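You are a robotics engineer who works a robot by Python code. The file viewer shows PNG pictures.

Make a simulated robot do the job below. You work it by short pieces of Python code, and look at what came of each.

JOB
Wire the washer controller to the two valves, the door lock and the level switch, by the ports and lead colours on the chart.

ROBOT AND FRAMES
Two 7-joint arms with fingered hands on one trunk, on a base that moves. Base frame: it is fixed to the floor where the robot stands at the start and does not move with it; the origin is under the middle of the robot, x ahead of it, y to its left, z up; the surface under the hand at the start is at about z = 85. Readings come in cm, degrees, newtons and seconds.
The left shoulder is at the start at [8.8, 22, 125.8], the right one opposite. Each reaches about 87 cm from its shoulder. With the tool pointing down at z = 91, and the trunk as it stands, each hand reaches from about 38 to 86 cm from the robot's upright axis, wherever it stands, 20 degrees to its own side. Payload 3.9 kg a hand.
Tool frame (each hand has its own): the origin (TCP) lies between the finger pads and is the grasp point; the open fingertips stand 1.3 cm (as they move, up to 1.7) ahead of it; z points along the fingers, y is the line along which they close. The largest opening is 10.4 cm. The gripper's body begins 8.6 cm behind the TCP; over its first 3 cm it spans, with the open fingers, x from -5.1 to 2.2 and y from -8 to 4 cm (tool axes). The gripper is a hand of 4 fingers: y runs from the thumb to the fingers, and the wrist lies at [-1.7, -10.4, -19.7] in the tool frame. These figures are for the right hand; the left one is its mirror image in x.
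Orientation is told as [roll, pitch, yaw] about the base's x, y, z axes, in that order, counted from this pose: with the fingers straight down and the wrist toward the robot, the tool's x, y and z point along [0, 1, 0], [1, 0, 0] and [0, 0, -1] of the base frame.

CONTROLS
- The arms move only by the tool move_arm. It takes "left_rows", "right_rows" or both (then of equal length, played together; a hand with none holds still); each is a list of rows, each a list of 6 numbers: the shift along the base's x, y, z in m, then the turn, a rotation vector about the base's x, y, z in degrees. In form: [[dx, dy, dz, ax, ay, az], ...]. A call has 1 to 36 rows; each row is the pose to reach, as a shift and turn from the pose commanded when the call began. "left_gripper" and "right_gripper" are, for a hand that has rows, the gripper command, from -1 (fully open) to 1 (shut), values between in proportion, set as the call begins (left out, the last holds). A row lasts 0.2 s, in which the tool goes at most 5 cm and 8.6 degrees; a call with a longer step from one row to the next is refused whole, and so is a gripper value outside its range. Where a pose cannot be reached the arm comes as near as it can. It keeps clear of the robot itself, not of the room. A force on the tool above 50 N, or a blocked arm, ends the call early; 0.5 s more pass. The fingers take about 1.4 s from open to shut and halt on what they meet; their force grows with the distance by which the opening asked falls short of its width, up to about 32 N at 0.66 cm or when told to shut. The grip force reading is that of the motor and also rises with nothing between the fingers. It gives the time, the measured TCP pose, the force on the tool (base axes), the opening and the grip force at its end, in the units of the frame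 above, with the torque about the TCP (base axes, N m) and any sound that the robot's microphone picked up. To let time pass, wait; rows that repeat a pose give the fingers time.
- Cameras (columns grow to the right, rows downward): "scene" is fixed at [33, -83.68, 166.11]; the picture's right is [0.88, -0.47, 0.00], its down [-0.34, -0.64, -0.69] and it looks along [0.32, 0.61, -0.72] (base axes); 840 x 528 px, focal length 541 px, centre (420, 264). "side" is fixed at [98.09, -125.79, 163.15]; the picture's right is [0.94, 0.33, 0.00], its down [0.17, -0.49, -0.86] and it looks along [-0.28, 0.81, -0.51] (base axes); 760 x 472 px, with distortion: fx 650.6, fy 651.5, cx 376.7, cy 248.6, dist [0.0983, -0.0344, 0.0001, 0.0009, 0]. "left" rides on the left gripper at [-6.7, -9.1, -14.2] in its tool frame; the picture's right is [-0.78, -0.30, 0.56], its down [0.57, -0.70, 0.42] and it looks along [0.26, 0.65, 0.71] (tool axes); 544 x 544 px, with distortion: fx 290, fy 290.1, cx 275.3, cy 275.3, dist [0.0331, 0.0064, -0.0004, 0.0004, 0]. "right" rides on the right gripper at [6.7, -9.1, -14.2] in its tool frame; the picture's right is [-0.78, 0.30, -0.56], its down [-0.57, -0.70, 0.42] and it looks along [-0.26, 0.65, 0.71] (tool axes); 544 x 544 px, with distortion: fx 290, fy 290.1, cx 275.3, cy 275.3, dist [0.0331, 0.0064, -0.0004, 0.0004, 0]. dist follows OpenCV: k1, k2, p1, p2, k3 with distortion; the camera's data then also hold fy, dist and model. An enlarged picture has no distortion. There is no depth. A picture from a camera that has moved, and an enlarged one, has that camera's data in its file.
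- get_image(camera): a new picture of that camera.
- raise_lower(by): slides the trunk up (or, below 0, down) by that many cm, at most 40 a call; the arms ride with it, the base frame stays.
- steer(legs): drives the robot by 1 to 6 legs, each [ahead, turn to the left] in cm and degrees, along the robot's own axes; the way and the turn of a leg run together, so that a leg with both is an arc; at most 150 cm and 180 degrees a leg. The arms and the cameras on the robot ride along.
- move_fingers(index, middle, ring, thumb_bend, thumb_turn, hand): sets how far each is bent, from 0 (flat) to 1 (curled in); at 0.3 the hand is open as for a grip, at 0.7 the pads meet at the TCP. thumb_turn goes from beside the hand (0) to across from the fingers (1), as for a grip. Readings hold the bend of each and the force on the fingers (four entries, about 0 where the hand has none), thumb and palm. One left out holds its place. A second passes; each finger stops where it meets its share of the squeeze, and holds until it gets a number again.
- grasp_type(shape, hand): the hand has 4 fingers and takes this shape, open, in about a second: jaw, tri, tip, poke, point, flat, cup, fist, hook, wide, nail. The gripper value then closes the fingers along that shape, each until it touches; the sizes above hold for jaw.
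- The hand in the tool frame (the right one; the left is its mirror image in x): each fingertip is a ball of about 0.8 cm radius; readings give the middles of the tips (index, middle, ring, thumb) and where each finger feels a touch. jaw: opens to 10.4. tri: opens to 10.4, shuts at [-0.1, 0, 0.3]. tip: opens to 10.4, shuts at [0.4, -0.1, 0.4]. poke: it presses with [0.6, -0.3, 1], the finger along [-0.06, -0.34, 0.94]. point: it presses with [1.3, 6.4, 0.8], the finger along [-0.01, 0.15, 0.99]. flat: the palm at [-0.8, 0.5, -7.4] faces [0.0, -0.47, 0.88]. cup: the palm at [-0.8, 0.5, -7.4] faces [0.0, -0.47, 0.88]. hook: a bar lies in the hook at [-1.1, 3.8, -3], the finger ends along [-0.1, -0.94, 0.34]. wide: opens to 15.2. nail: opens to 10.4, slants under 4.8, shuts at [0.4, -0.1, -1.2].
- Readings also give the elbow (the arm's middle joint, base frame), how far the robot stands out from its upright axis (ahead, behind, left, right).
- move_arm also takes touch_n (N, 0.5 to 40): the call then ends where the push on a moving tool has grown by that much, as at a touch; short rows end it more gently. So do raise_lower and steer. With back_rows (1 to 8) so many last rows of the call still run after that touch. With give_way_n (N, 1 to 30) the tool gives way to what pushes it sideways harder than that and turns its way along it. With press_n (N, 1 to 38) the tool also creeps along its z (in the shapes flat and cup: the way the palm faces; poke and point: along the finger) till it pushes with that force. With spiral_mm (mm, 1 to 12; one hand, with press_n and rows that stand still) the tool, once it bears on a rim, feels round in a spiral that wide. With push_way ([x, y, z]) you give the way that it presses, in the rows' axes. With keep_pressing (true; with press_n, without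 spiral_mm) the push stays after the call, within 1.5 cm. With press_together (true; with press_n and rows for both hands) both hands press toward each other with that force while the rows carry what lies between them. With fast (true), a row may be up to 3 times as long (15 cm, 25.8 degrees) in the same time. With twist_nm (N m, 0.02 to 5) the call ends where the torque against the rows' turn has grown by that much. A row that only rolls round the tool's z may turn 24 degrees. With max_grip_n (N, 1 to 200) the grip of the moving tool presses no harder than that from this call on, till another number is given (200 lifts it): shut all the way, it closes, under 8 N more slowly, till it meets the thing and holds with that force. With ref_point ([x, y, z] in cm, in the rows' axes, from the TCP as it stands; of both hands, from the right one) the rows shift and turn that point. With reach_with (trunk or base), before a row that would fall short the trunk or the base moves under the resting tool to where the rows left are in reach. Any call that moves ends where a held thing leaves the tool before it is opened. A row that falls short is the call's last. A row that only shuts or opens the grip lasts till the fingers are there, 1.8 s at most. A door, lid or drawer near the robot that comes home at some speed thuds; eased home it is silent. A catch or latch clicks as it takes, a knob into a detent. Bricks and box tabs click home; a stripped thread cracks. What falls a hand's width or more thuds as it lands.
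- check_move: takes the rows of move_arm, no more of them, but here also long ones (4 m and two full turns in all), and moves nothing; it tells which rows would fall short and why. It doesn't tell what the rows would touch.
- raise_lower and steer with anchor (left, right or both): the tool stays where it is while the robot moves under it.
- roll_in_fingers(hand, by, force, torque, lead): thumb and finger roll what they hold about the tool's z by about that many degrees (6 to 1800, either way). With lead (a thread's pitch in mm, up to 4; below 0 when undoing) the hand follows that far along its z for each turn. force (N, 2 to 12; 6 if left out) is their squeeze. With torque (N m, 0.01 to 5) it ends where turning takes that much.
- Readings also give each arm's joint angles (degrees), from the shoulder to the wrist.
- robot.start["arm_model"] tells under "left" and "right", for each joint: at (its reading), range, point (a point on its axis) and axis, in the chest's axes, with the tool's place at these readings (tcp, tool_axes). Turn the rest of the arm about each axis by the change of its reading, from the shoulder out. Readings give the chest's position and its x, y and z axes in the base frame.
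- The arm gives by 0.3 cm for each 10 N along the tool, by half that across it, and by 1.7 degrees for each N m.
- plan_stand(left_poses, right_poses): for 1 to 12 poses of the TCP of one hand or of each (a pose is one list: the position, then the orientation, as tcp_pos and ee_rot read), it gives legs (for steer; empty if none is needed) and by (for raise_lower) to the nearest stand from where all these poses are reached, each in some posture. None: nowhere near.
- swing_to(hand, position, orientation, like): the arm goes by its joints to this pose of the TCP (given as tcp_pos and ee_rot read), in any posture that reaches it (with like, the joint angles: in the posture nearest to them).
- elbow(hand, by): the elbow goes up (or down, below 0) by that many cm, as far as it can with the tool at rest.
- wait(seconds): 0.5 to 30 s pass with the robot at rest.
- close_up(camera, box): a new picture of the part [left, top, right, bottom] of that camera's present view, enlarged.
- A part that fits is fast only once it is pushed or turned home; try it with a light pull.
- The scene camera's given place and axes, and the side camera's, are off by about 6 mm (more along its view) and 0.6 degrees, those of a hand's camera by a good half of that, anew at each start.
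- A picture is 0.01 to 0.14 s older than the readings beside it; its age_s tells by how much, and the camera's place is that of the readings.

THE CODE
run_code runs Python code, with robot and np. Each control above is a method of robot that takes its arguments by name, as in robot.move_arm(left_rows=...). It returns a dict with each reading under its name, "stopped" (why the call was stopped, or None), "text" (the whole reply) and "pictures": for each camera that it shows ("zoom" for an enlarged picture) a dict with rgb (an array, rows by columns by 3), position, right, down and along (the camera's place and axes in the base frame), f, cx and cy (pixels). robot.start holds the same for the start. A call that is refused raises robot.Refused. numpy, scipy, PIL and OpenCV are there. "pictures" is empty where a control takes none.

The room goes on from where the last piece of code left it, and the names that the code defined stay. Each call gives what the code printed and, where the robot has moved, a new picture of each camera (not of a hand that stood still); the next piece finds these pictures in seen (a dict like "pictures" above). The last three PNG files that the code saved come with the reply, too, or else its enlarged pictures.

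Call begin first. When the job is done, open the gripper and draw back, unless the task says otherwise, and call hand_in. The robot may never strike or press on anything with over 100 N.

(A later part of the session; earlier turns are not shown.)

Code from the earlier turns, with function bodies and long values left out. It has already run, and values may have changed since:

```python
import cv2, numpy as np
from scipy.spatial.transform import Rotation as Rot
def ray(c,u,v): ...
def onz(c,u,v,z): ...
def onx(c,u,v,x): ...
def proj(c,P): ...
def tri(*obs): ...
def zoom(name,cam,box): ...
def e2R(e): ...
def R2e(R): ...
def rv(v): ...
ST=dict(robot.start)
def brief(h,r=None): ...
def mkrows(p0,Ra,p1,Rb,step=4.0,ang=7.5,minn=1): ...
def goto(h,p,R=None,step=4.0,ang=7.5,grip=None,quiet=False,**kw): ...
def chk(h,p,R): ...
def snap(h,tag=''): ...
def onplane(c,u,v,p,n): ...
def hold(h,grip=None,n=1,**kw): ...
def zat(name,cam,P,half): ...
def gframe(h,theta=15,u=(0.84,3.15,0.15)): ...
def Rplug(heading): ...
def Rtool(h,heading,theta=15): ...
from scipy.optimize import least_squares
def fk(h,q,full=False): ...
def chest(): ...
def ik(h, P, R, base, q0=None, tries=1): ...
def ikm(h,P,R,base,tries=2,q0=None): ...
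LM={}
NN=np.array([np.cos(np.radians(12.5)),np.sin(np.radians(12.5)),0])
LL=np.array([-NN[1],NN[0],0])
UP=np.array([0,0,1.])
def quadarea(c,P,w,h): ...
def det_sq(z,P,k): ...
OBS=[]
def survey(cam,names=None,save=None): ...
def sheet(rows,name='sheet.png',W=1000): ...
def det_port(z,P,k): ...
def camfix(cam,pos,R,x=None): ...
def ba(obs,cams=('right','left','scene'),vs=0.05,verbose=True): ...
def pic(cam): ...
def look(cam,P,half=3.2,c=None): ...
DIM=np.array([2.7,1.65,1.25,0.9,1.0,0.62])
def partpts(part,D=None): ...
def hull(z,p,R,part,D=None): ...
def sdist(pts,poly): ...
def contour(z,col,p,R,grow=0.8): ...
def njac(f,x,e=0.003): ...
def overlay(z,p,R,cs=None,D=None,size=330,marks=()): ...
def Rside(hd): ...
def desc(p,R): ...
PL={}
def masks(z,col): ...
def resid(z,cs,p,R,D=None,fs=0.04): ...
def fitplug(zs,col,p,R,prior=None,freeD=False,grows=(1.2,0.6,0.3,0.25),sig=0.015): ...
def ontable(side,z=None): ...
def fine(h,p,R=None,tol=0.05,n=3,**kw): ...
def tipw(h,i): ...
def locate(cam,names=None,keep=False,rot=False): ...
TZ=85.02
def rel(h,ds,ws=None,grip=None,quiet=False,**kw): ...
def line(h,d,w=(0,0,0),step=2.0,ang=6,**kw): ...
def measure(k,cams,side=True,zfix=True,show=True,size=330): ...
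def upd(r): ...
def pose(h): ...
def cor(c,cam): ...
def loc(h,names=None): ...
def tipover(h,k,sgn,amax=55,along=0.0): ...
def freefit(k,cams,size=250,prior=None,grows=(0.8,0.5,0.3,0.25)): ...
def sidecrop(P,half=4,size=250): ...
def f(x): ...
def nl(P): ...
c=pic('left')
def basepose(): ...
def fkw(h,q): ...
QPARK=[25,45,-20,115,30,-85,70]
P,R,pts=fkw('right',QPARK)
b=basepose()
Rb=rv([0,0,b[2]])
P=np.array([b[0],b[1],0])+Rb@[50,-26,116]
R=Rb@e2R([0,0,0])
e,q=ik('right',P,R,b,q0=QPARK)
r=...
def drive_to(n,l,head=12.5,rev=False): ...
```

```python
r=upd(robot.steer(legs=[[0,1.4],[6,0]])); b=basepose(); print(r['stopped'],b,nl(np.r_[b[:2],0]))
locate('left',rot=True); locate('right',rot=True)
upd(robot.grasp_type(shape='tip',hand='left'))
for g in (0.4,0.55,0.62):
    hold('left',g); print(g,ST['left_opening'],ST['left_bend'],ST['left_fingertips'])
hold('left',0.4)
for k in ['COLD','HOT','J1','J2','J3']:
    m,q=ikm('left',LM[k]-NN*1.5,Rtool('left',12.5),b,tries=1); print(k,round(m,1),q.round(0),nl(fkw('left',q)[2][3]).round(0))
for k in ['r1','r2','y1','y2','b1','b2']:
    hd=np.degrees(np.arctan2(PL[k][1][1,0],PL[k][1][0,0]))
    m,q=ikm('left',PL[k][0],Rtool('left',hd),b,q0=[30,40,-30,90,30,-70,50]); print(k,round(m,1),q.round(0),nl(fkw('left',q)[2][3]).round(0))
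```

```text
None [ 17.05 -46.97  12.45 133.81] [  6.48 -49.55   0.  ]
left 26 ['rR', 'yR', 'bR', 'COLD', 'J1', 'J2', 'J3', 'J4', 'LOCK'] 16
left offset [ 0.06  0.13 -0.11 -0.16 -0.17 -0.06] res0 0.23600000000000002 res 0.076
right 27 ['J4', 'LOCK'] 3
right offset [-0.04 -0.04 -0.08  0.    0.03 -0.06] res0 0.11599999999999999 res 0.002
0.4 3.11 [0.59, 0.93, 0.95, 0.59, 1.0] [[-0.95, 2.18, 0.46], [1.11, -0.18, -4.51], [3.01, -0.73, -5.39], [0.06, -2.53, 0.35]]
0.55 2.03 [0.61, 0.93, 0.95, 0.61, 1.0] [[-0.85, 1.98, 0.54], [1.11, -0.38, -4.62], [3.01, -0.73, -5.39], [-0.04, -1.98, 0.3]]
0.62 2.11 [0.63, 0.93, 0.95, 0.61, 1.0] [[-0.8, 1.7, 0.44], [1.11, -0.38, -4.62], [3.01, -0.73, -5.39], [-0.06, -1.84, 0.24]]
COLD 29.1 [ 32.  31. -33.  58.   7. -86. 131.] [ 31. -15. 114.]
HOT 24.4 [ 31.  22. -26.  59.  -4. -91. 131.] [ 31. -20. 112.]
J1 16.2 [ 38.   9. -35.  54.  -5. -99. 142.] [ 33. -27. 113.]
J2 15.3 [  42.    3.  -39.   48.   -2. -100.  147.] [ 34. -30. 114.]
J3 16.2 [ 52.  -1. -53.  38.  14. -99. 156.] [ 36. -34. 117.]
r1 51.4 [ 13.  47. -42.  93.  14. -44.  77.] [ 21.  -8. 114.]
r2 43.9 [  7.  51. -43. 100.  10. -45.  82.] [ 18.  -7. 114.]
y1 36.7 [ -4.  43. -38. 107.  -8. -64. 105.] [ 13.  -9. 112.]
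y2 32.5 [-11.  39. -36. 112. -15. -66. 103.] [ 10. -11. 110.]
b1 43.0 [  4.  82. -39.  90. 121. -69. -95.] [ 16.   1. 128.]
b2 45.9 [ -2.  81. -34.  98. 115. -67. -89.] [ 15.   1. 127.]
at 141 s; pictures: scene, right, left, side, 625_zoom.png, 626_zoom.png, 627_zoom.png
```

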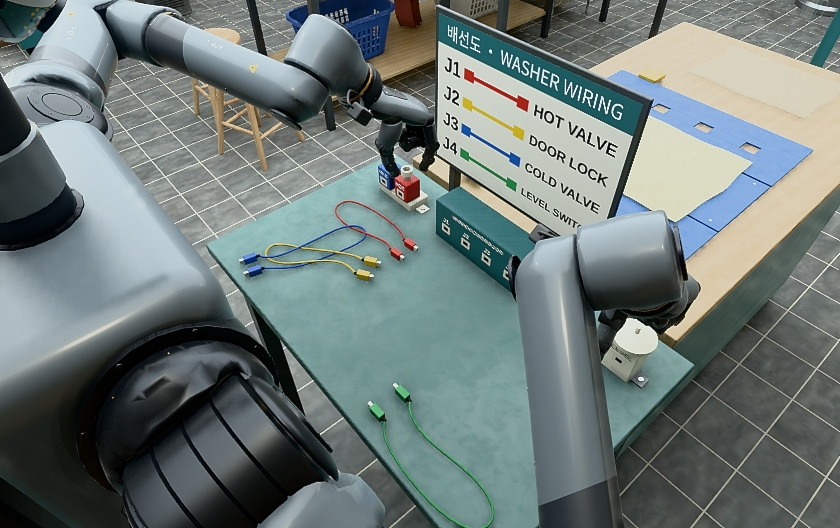

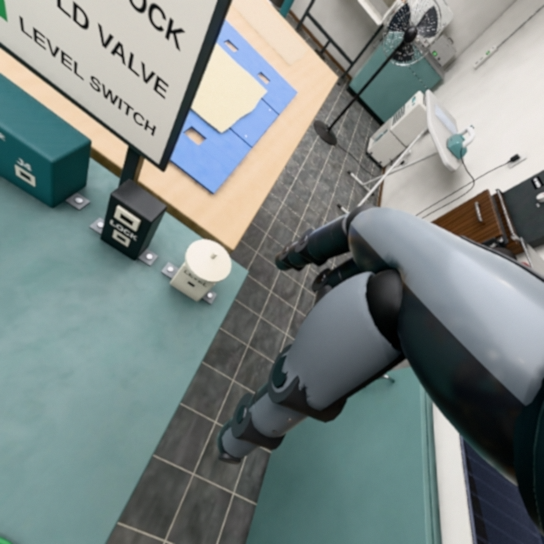

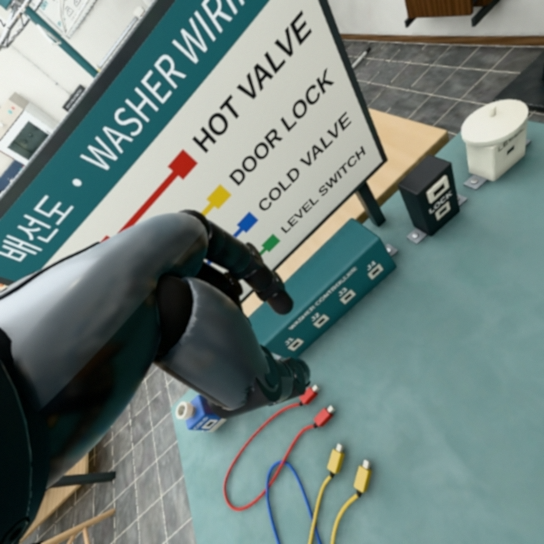

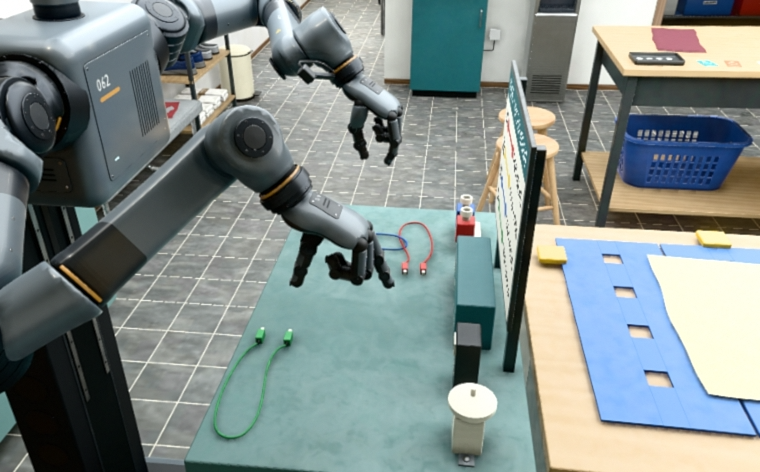

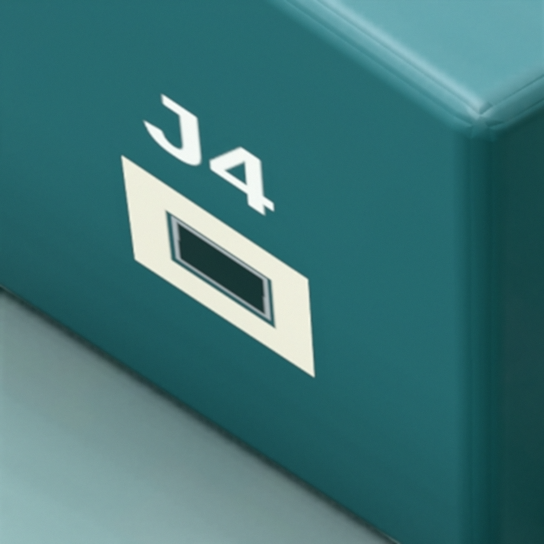

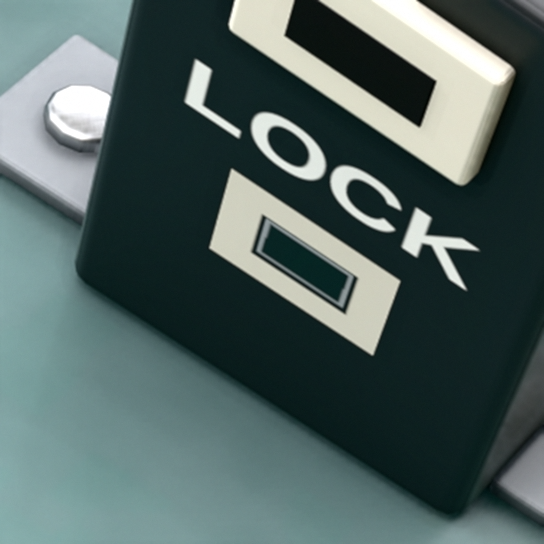

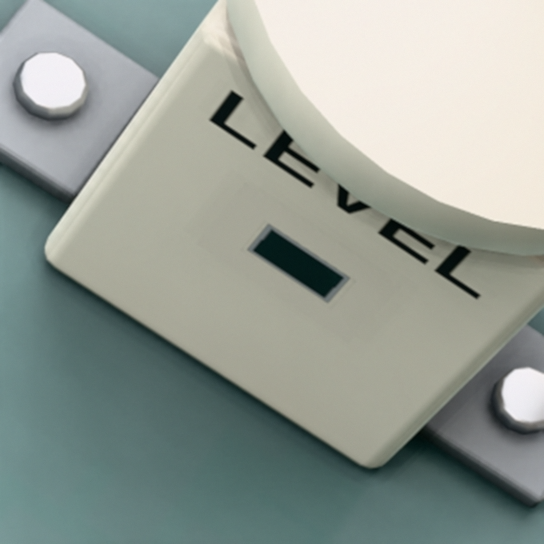

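```python
def gframe(h,theta=15,u=(0.8,2.85,0.15)):
    s=1 if h=='right' else -1
    u=np.array([s*u[0],u[1],u[2]],float); u/=np.linalg.norm(u)
    w0=np.array([0,0,1.]); w0-=u*(w0@u); w0/=np.linalg.norm(w0)
    a0=np.cross(u,w0)*s; t=np.radians(theta)
    a=a0*np.cos(t)+w0*np.sin(t); w=-a0*np.sin(t)+w0*np.cos(t)
    return np.stack([a,np.cross(-w,a),-w],1)
PC0={'right':np.array([0.42,-0.05,0.3]),'left':np.array([-0.42,-0.05,0.35])}
def head(R): return np.degrees(np.arctan2(R[1,0],R[0,0]))
def go(h,p,R=None,**kw):
    r=goto(h,p,R,**kw); e=np.linalg.norm(pose(h)[0]-p)
    if e>0.8 and not r['stopped']: print('SHORT',round(e,1),r['text'].split('\n')[-1])
    print('   q',ST[h+'_joint angles'])
    return r
def grasp_pose(h,k,dz=0.0,back=0.2,theta=15):
    p,R=PL[k]; Rt=Rtool(h,head(R),theta); a=R[:,0]
    c=p-a*back; c[2]=TZ+0.82+dz
    return c-Rt@PC0[h],Rt
def corr(h,p,R,step=1.0,**kw):
    p0,Ra=pose(h); w=np.degrees(Rot.from_matrix(R@Ra.T).as_rotvec())
    return line(h,np.array(p)-p0,w,step=step,**kw)
def balls(h,z,size=330):
    t=z['rgb'].copy()
    for i in(0,3):
        P=tipw(h,i); u,v=proj(z,P); dep=(P-z['position'])@z['along']; cv2.circle(t,(int(u),int(v)),int(0.8*z['f']/dep),(0,255,255),1,cv2.LINE_AA)
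    z2=dict(z); z2['rgb']=t; return z2
p,R=grasp_pose('left','r1',12); print(chk('left',p,R)[:200])
go('left',p,R,grip=0.45)
p,R=grasp_pose('left','r1',4); go('left',p,R)
loc('left'); measure('r1',['left'],size=400)
print(ST['left_opening'],ST['left_fingertips'])
```

```text
every row is in reach
left fingertips at the last pose, as now bent (base frame): [[70.5, -8.0, 97.8], [66.6, -6.7, 102.1], [65.2, -5.1, 102.4], [66.1, -9.8, 97.7]]
left t 142.5 pos [67.92 -8.44 97.85] rot [-15.3   1.3  33.1] F [ 0.5  0.6 -0.1] open 2.97 grip 0.0 stop None
   q [33.6, 73.9, -62.8, 111.2, 27.7, -46.1, 95.7]
left t 144.0 pos [68.15 -8.26 90.02] rot [-15.3   1.4  32.6] F [-0.5  0.4 -0.6] open 2.97 grip 0.1 stop None
   q [30.2, 65.2, -65.9, 99.3, 19.1, -39.8, 97.6]
left 28 ['J1', 'J2'] 4
left offset [-0.05 -0.03  0.01 -0.    0.    0.  ] res0 0.038 res 0.0
r1 ['left'] pos [68.39 -9.06 85.82] head -72.8 pitch 0.0 roll 89.9 n,l 64.81 -23.65 [-0. -0. -0.]
2.97 [[-0.9, 2.12, 0.39], [1.11, -0.38, -4.62], [3.01, -0.73, -5.39], [0.04, -2.29, 0.24]]
at 144 s; pictures: scene, left, side, sheet.png
```

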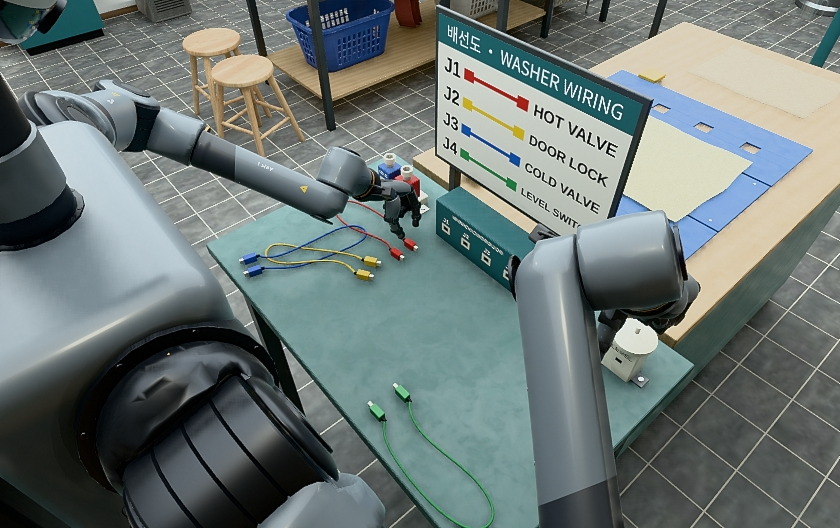

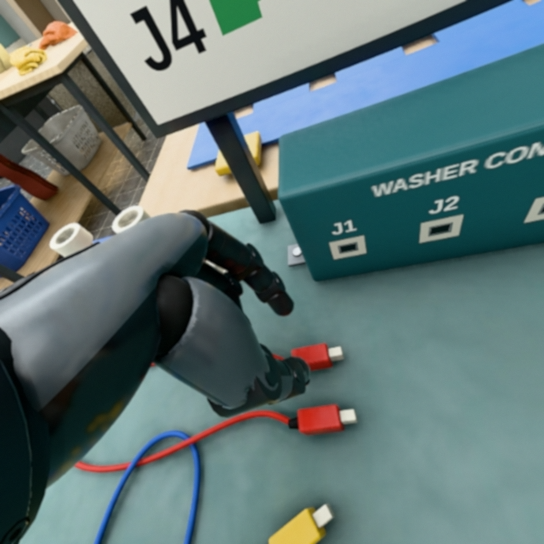

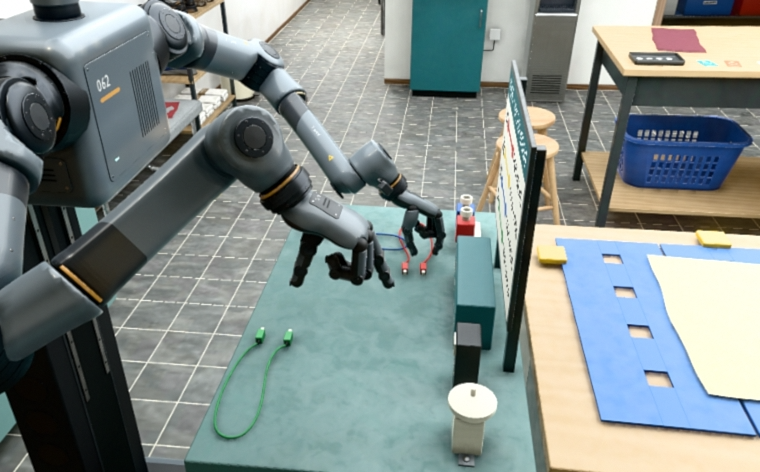

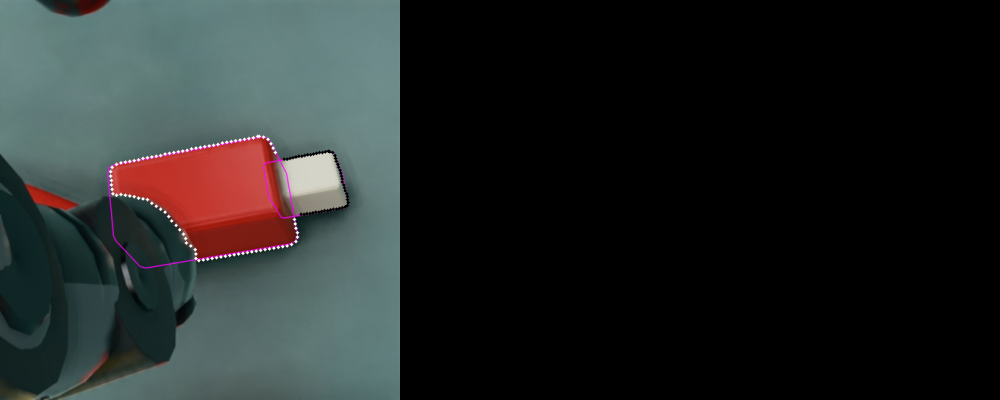

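```python
p,R=grasp_pose('left','r1',0.5); corr('left',p,R,step=0.7,touch_n=4)
loc('left'); measure('r1',['left'],show=False)
p,R=grasp_pose('left','r1',0.5); print('err',p-pose('left')[0])
r=line('left',[0,0,-0.9],step=0.06,touch_n=2.0); print(ST['left_touch'],ST['left_finger forces'],tipw('left',0),tipw('left',3))
loc('left'); print(tipw('left',0),tipw('left',3))
T=[overlay(balls('left',look(c,PL['r1'][0],3.6)),*PL['r1']) for c in('left','scene','side')]; sheet([T])
```

```text
left t 145.8 pos [68.42 -8.49 86.88] rot [-15.2   1.3  32.9] F [ 0.4 -0.1 -0.2] open 2.97 grip 0.1 stop None
left 29 ['HOT', 'J1', 'J2'] 4
left offset [ 1.96 -0.41 -2.36 -0.   -0.    0.  ] res0 3.176 res 2.0340000000000003
r1 ['left'] pos [ 69.7  -10.47  85.82] head -71.2 pitch -0.0 roll 90.0 n,l 65.78 -25.31 [-0. -0. -0.]
err [-0.98 -0.93  2.05]
left t 148.6 pos [68.41 -8.47 86.19] rot [-15.2   1.3  32.9] F [-0.2 -0.9  1.1] open 2.87 grip 0.0 stop stopped in row 11 (left hand): the force on the tool changed by as much as was asked; the commanded pose now lies on the row's line, as far along as the tool got
[None, None, None, [0.68, -2.43, 1.17]] [0.1, 0.0, 0.1, 0.1, 1.7, 0.0] [70.71 -8.14 86.  ] [66.5  -9.74 86.  ]
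left 30 ['J1', 'J2'] 4
left offset [-0.13 -0.04  0.03 -0.    0.    0.  ] res0 0.076 res 0.002
[70.59 -8.17 86.03] [66.37 -9.78 86.03]
at 149 s; pictures: scene, left, side, sheet.png
```

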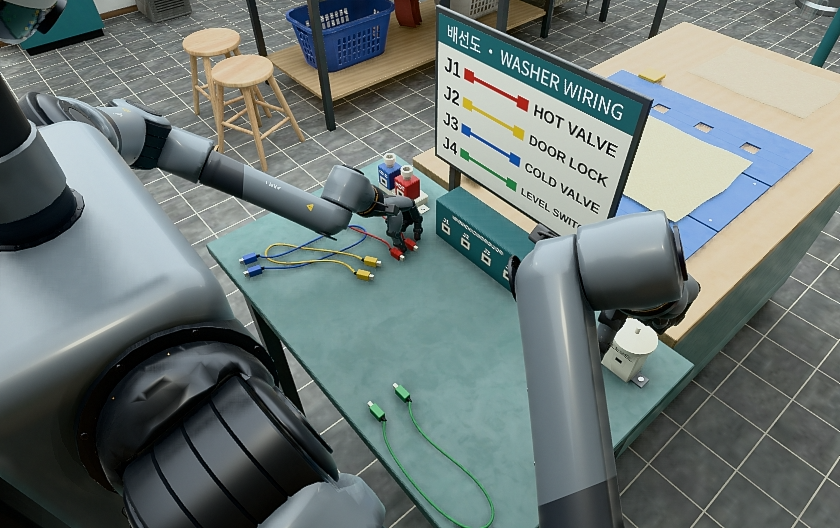

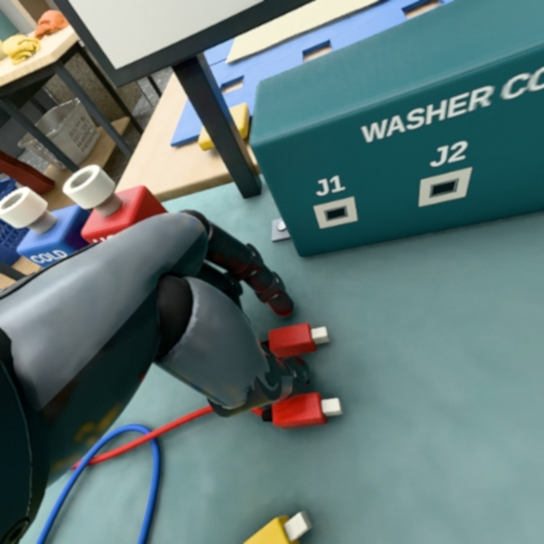

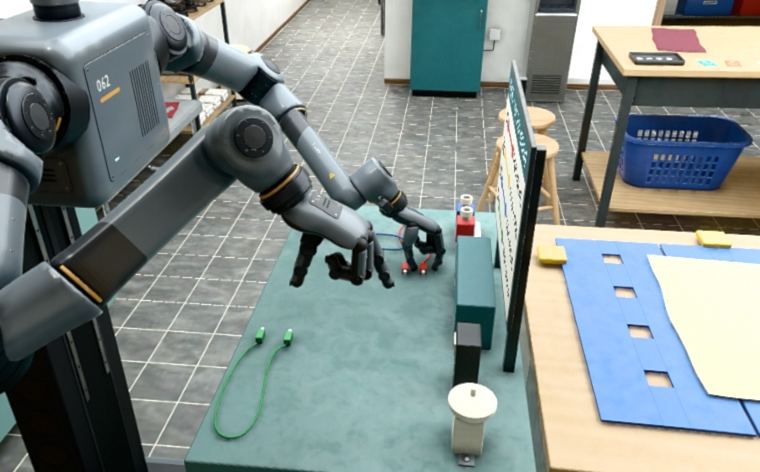

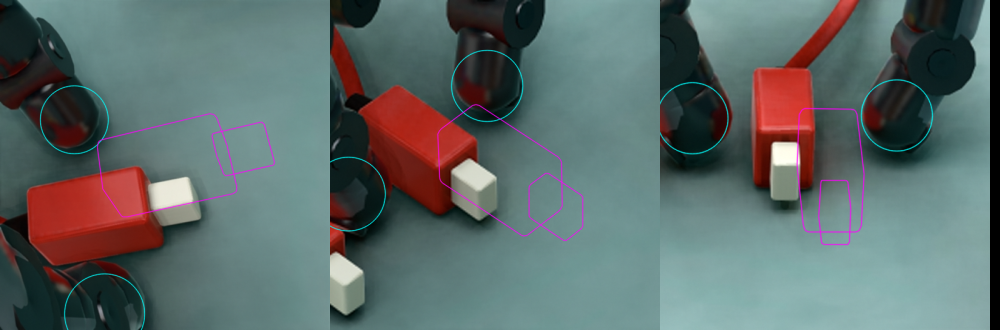

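```python
def locate(cam,names=None,keep=False,rot=False):
    n0=len(OBS)
    import io,contextlib
    with contextlib.redirect_stdout(io.StringIO()): survey(cam,names)
    ob=OBS[n0:]; del OBS[n0:]
    def f(x,ob,raw=False):
        r=[]
        for o in ob:
            p,R=camfix(cam,o['pos'],o['R']); p=p+x[:3]; R=rv(x[3:])@R
            q=R.T@(LM[o['k']]-p); r+=list((q[:2]/q[2]-o['xy'])*q[2]/0.03)
        return np.array(r) if raw else np.r_[r,x[:3]/0.15,x[3:]/(0.2 if rot else 0.001)]
    ob=[o for o in ob if np.linalg.norm(f(np.zeros(6),[o],True))*0.03<0.7]
    if len(ob)<1: print(cam,'no landmarks'); return None
    s=least_squares(f,np.zeros(6),args=(ob,),loss='soft_l1')
    print(cam,[o['k'] for o in ob],'offset',s.x[:6 if rot else 3],'res',round(np.abs(f(s.x,ob,True)).max()*0.03,2))
    return s.x
PL['r1']=(np.array([68.39,-9.06,85.82]),Rside(-72.8))
line('left',[0,0,0.1])
r=hold('left',1.0,n=1,max_grip_n=20); r=hold('left',n=3); brief('left'); print(ST['left_finger forces'],ST['left_fingertips'],ST['left_touch'])
line('left',[0,0,3.2],step=0.6); print(ST['left_finger forces'],ST['left_fingertips'],ST['left_touch'])
loc('left')
PL['r1']=(PL['r1'][0]+[0,0,3.2],PL['r1'][1])
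sheet([freefit('r1',['left','scene','side'],size=330)])
def inhand(h,k):
    p,R=pose(h); q=R.T@(PL[k][0]-p); Q=R.T@PL[k][1]; return q,Q
q,Q=inhand('left','r1'); print(q,Q, gframe('left'))
```

```text
left t 149.6 pos [68.3  -8.47 86.28] rot [-15.2   1.3  32.9] F [0.6 0.  0.1] open 2.97 grip 0.1 stop None
left t 152.1 pos [68.28 -8.6  86.27] rot [-15.2   1.3  32.9] F [ 0.3 -0.5  0.4] open 0.51 grip 20.1 stop None
[21.0, 0.0, 0.0, 0.0, 21.3, 0.0] [[-0.73, 0.63, 0.4], [1.09, -0.27, -5.71], [3.03, -0.48, -6.39], [0.36, -1.4, 0.17]] [[-0.45, 0.42, 0.47], None, None, [0.12, -0.91, 0.26]]
left t 153.6 pos [68.4  -8.47 89.51] rot [-15.2   1.3  32.9] F [0.6 0.1 0.4] open 0.5 grip 19.6 stop None
[20.3, 0.0, 0.1, 0.0, 20.3, 0.1] [[-0.72, 0.81, 0.34], [1.09, -0.27, -5.71], [3.01, -0.44, -6.45], [0.03, -1.39, 0.23]] [[-0.46, 0.3, 0.39], None, None, [-0.15, -0.9, 0.31]]
left ['J1', 'J2'] offset [-0.06  0.12 -0.05] res 0.0
r1 pos [68.34 -9.01 89.25] head -78.0 pitch 1.4 roll 89.6 [ 0.02  0.02  0.02  0.02  0.    0.01 -0.06 -0.04 -0.03]
[-0.48 -0.36  0.36] [[-0.89 -0.29  0.35]
 [-0.36 -0.03 -0.93]
 [ 0.28 -0.96 -0.08]] [[-0.93 -0.27 -0.26]
 [-0.27  0.96 -0.02]
 [ 0.26  0.05 -0.96]]
at 154 s; pictures: scene, left, side, sheet.png
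```

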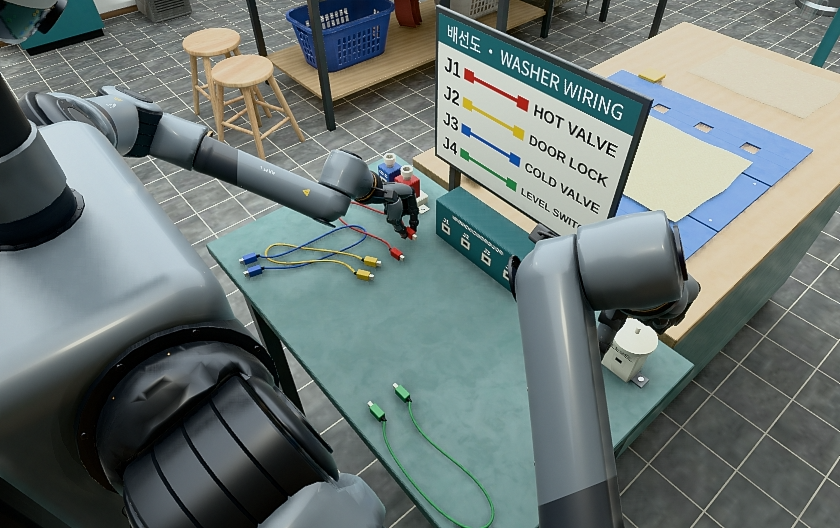

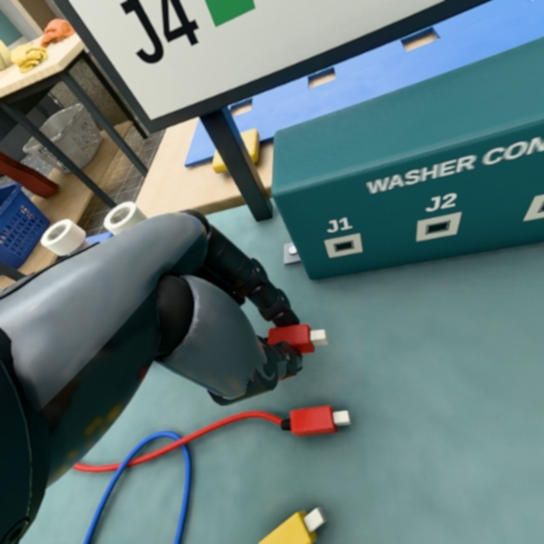

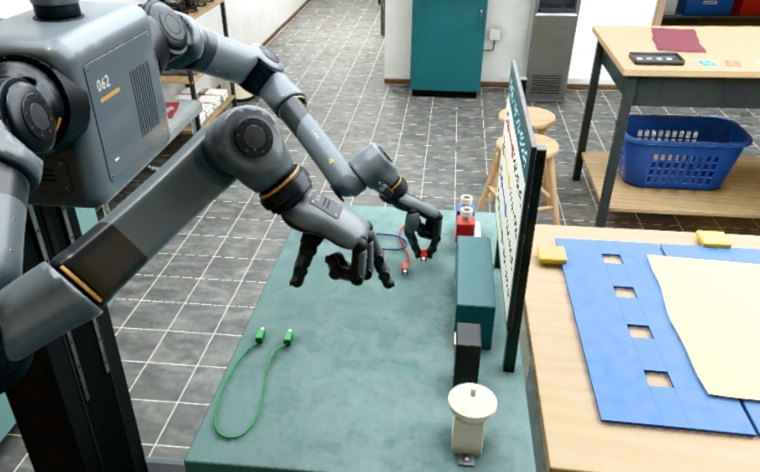

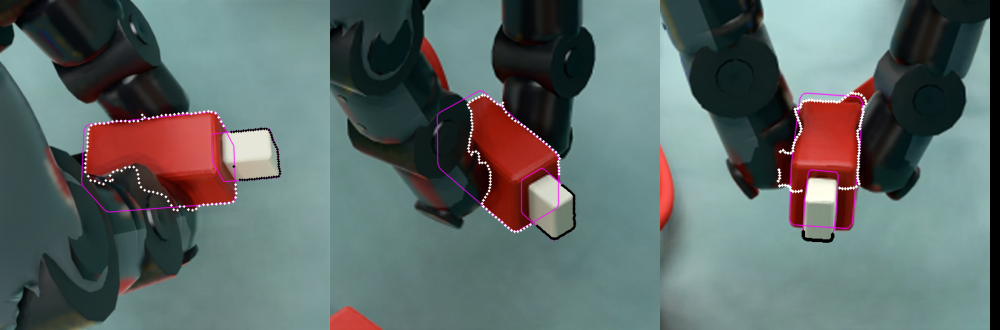

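```python
HELD={'left':None,'right':None}
HELD['left']=('r1',q,Q)
HD=12.63
def sync(h):
    k,q,Q=HELD[h]; p,R=pose(h); PL[k]=(p+R@q,R@Q); return PL[k]
def tool_for(h,P,Rp):
    k,q,Q=HELD[h]; R=Rp@Q.T; return np.array(P)-R@q,R
LNOSE=DIM[0]/2+DIM[3]
def at_port(port,gap,roll=90): return LM[port]-NN*(LNOSE+gap), rv([0,0,HD])@rv([roll,0,0])
def NLZ(n,l,z): return NN*n+LL*l+UP*z
p,R=tool_for('left',NLZ(62,-20,91),Rside(-40)); go('left',p,R,step=1.5,ang=5)
p,R=tool_for('left',NLZ(63,-14,90.5),Rside(HD)); print(chk('left',p,R)[:150]); go('left',p,R,step=1.5,ang=5)
p,R=tool_for('left',*at_port('HOT',3.0)); go('left',p,R,step=1.0,ang=5)
loc('left'); sync('left'); print(desc(*PL['r1']))
sheet([freefit('r1',['left','scene','side'],size=330)])
print(inhand('left','r1'))
```

```text
left t 155.7 pos [64.34 -5.67 91.28] rot [-16.7   1.6  71.6] F [ 0.1  0.1 -0.7] open 0.5 grip 20.8 stop None
   q [21.1, 59.9, -55.9, 106.5, 11.4, -72.3, 127.3]
every row is in reach
left fingertips at the last pose, as now bent (base frame): [[64.1, 1.0, 90.5], [61.8, -1.8, 95.9], [60.1, -2.9, 96.0], [64.7, -
left t 158.4 pos [63.94 -0.29 90.54] rot [-16.5   1.2 123.1] F [-0.6  0.6 -1.1] open 0.5 grip 20.0 stop None
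   q [27.9, 42.4, -48.2, 86.5, 19.8, -102.6, 155.0]
left t 159.8 pos [66.72  2.61 89.34] rot [-16.7   1.6 123.7] F [-0.7  0.4  0.7] open 0.5 grip 20.0 stop None
   q [32.6, 39.7, -48.9, 74.7, 20.7, -96.4, 151.8]
left no landmarks
pos [67.39  2.62 89.14] head 12.8 pitch -0.1 roll 89.9
r1 pos [67.32  2.97 88.89] head 12.1 pitch -1.9 roll 87.5 [ 0.07 -0.   -0.04 -0.    0.    0.   -0.07 -0.01  0.01]
(array([-0.53, -0.02,  0.63]), array([[-0.9 , -0.27,  0.35],
       [-0.37,  0.02, -0.93],
       [ 0.24, -0.96, -0.12]]))
at 160 s; pictures: scene, left, side, sheet.png
```

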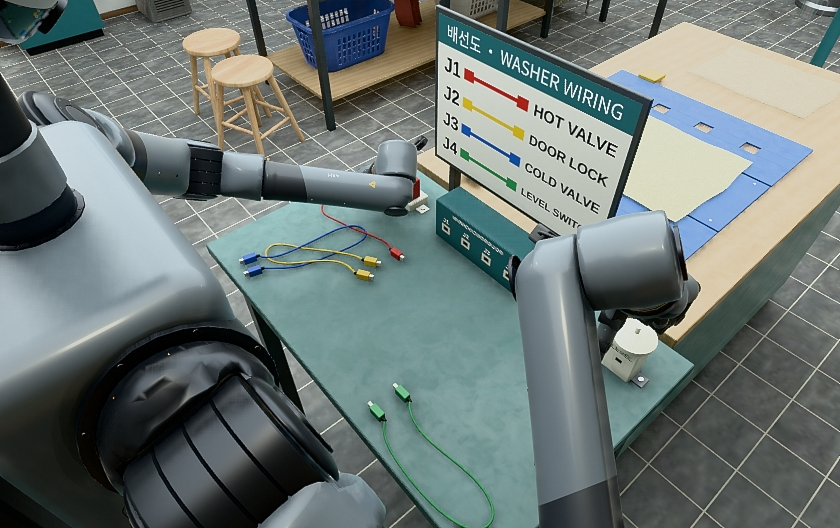

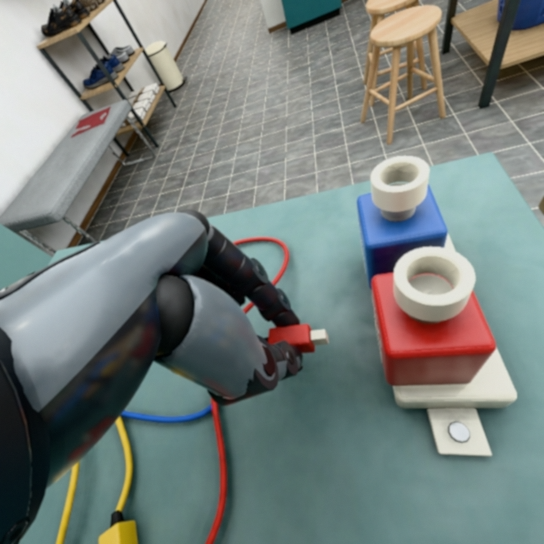

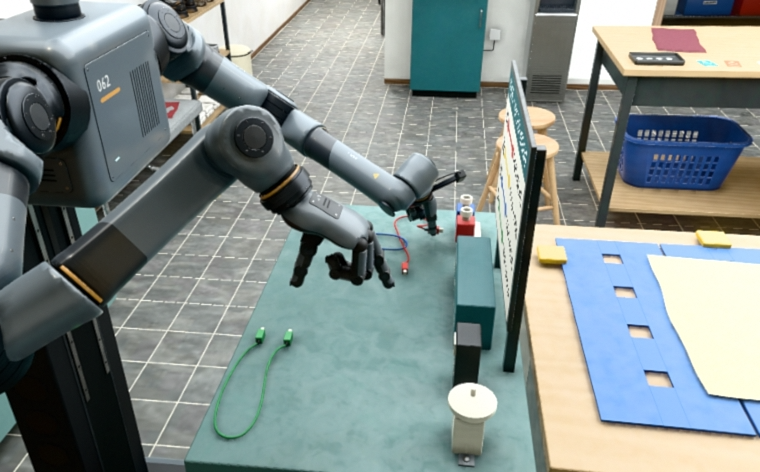

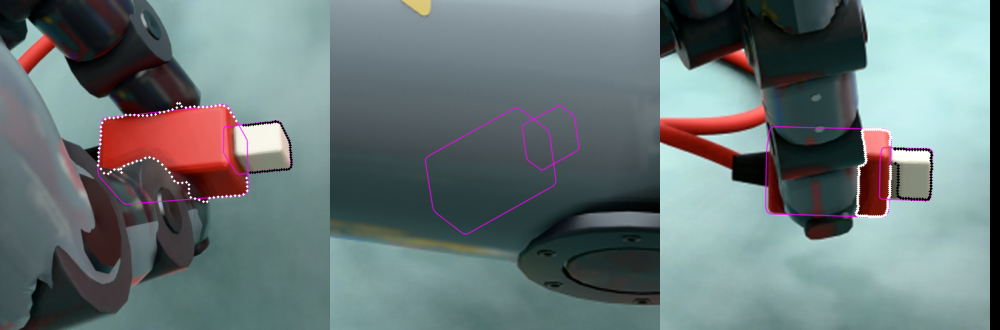

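```python
zs=[];ks=[]
for k in ('r2','y1','y2','b1','b2','g1','g2'):
    if k in('r2','y1','y2','b1','b2'): measure(k,['scene'],show=False)
    z=look('side',PL[k][0]); p,R,D,CS=fitplug([z],k[0],*PL[k],prior=ontable(True,TZ+0.8)); 
    print('   side-only diff',p-PL[k][0],[len(c) for c in CS]); zs.append((k,z,p))
line('left',-NN*4,step=1)
x=loc('left'); sync('left'); print(desc(*PL['r1']))
sheet([[overlay(look('left',LM[k],2.5),*PL['r1'],marks=[LM[k]]) for k in('HOT','COLD')],[overlay(look('side',PL['r1'][0]),*PL['r1'])]])
```

```text
r2 ['scene'] pos [ 64.59 -10.22  85.82] head -73.0 pitch -0.1 roll 90.0 n,l 60.84 -23.95 [-0. -0. -0.]
   side-only diff [-0.15 -0.06  0.  ] [2]
y1 ['scene'] pos [58.91 -9.75 85.82] head -46.4 pitch -0.0 roll 90.0 n,l 55.4 -22.27 [-0. -0. -0.]
   side-only diff [ 2.08 -1.13  0.  ] [2]
y2 ['scene'] pos [ 56.02 -12.53  85.82] head -46.2 pitch -0.0 roll 90.0 n,l 51.98 -24.36 [-0. -0. -0.]
   side-only diff [ 0.18 -2.47  0.  ] [2]
b1 ['scene'] pos [36.85  3.14 85.82] head -179.7 pitch 0.0 roll 90.0 n,l 36.66 -4.91 [-0. -0. -0.]
   side-only diff [0. 0. 0.] [2]
b2 ['scene'] pos [36.76 -0.86 85.82] head 178.5 pitch -0.0 roll 90.0 n,l 35.71 -8.79 [-0. -0. -0.]
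   side-only diff [0. 0. 0.] [2]
   side-only diff [-0.04 -0.05  0.  ] [2]
   side-only diff [-0.04 -0.05 -0.  ] [2]
left t 161.0 pos [62.86  1.84 89.38] rot [-16.9   1.6 123.4] F [ 1.  -0.1  0. ] open 0.5 grip 20.4 stop None
left ['HOT'] offset [ 0.12 -0.08 -0.02] res 0.0
pos [63.65  1.76 89.17] head 12.5 pitch -0.3 roll 89.9
at 161 s; pictures: scene, left, side, sheet.png
```

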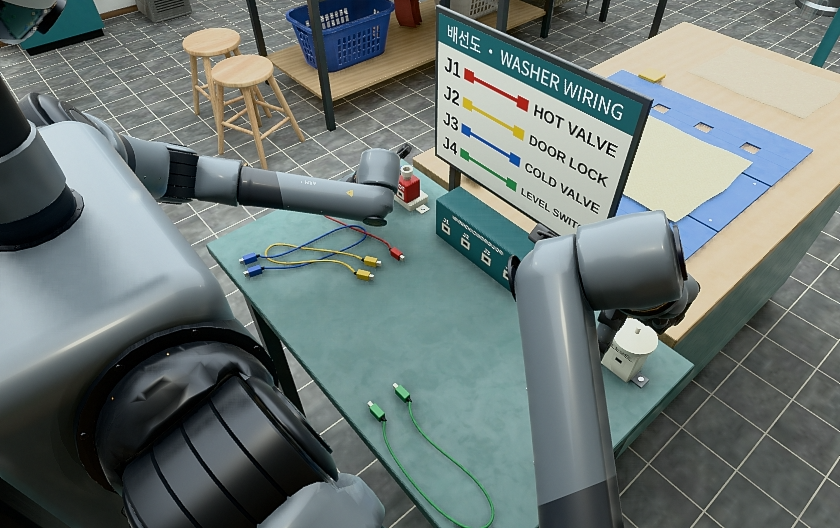

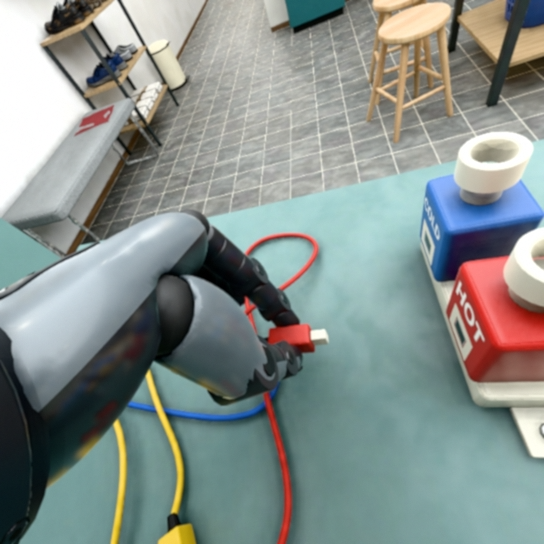

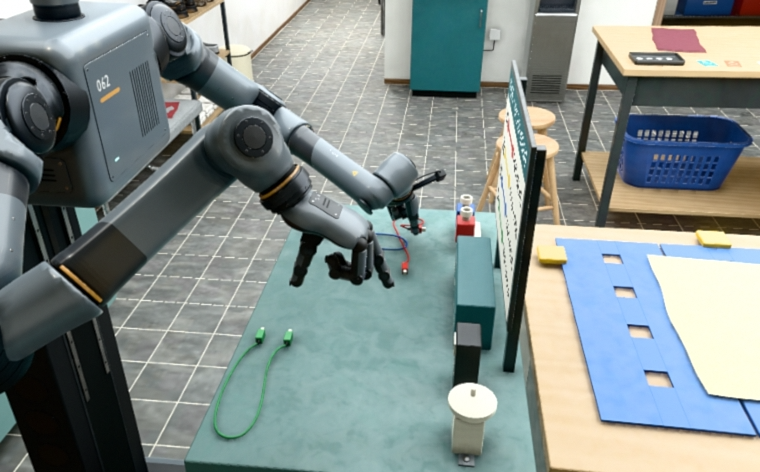

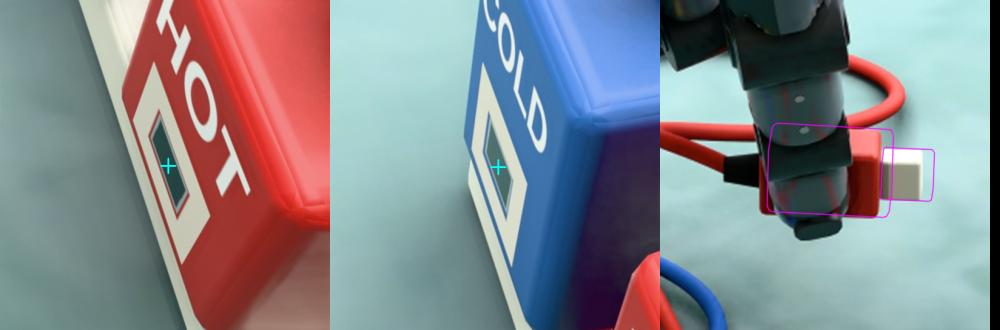

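```python
CAMT={}
for h in('left','right'):
    c=pic(h); p,R=pose(h); CAMT[h]=(R.T@(c['position']-p),R.T@np.stack([c['right'],c['down'],c['along']],1))
def observer(h,campos,target,pix=(140,230),Rpref=None):
    t,Rc=CAMT[h]; d=Rc@np.array([(pix[0]-275)/290,(pix[1]-275)/290,1.]); d/=np.linalg.norm(d)
    w=np.array(target)-campos; w/=np.linalg.norm(w)
    Rp=e2R([0,0,HD]) if Rpref is None else Rpref
    a=Rp@d; ax=np.cross(a,w); ang=np.degrees(np.arctan2(np.linalg.norm(ax),a@w))
    R=rv(ax/np.linalg.norm(ax)*ang)@Rp
    return campos-R@t,R
p,R=observer('right',NLZ(46,-52,105),LM['HOT'],Rpref=e2R([0,-15,45])); print(nl(p),R2e(R)); print(chk('right',p,R)[:300])
e,q=ik('right',p,R,basepose(),q0=ST['right_joint angles']); print(e,q,[nl(x).round(0) for x in fkw('right',q)[2]])
```

```text
[ 61.28 -45.28  97.25] [ 12.51 -34.3   48.71]
every row is in reach
right fingertips at the last pose, as now bent (base frame): [[71.8, -26.5, 100.5], [69.3, -34.4, 100.6], [70.6, -36.0, 100.7], [66.3, -34.6, 93.9]]
0.000328360297151894 [ 10.12  22.71 -41.62 102.84  24.83 -22.07   9.54] [array([ 13., -65., 134.]), array([ 13., -72., 134.]), array([ 15., -75., 126.]), array([ 20., -81., 107.]), array([ 29., -74., 105.]), array([ 49., -61., 107.]), array([ 53., -58., 105.])]
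at 161 s; pictures: scene, side
```

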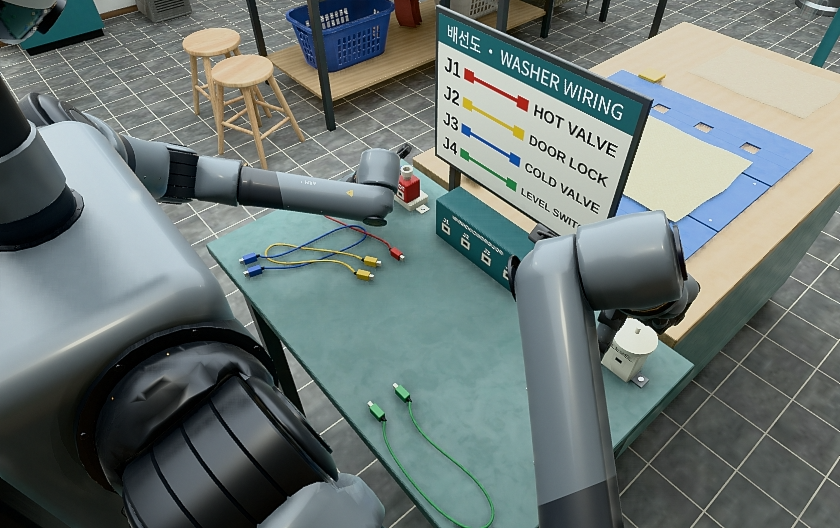

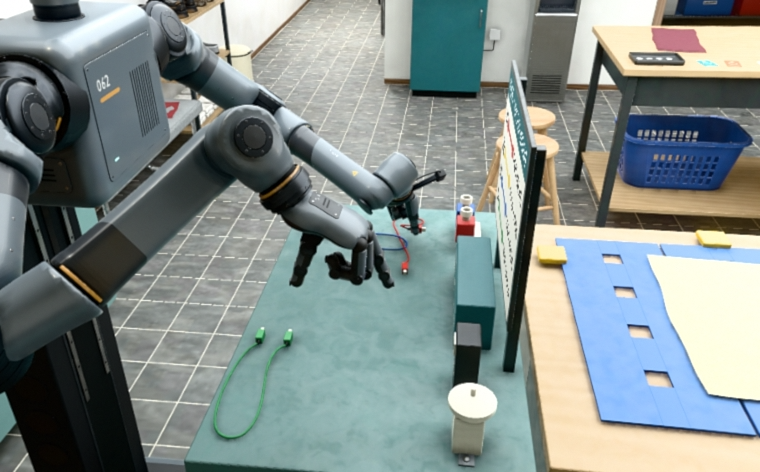

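```python
go('right',p-NN*3+UP*6,R,grip=0.55); go('right',p-NN*2,R)
pt,Rt=tool_for('left',*at_port('HOT',1.0)); corr('left',pt,Rt,step=1.0,touch_n=5)
loc('right'); sync('left'); print(desc(*PL['r1']))
T=freefit('r1',['left','right','side'],size=330)
def report(k,port):
    p,R=PL[k]; tip=p+R[:,0]*LNOSE; d=tip-LM[port]; e=Rot.from_matrix(R).as_euler('ZYX',degrees=True)
    print('tip rel port n,l,z',np.array([d@NN,d@LL,d[2]]),'yaw err %.1f pitch %.1f roll %.1f'%(e[0]-HD,e[1],e[2]))
report('r1','HOT'); print(inhand('left','r1'))
sheet([T,[overlay(look('right',LM['HOT']-NN,3),*PL['r1'],marks=[LM['HOT']],size=500)]])
```

```text
right t 163.4 pos [ 66.57 -31.82 103.28] rot [ 12.2 -34.3  48.7] F [-0.8 -0.9 -0.5] open 2.2 grip 0.1 stop None
   q [10.4, 30.5, -45.1, 115.4, 12.8, -27.6, 27.3]
right t 164.3 pos [ 68.02 -31.08  97.11] rot [ 12.8 -34.1  49. ] F [ 0.6 -0.6 -0.7] open 2.2 grip 0.0 stop None
   q [11.0, 28.2, -47.2, 104.3, 14.3, -18.3, 24.3]
left t 167.1 pos [68.65  2.93 89.36] rot [-16.6   1.7 123.5] F [-0.1 -0.6 -0.3] open 0.51 grip 20.2 stop None
right ['rL', 'rR', 'yL', 'yR', 'bL', 'gL', 'HOT', 'J1', 'J2', 'LOCK'] offset [-0.21  0.14 -0.01] res 0.13
pos [69.32  2.94 89.16] head 12.6 pitch -0.1 roll 89.7
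r1 pos [69.27  3.24 88.93] head 15.8 pitch 3.7 roll 88.2 [ 0.05  0.03 -0.01  0.03 -0.03  0.01 -0.09 -0.04 -0.02]
tip rel port n,l,z [-0.99  0.42 -0.25] yaw err 3.2 pitch 3.7 roll 88.2
(array([-0.53, -0.07,  0.61]), array([[-0.89, -0.35,  0.29],
       [-0.3 , -0.02, -0.95],
       [ 0.34, -0.94, -0.09]]))
at 167 s; pictures: scene, right, left, side, sheet.png
```

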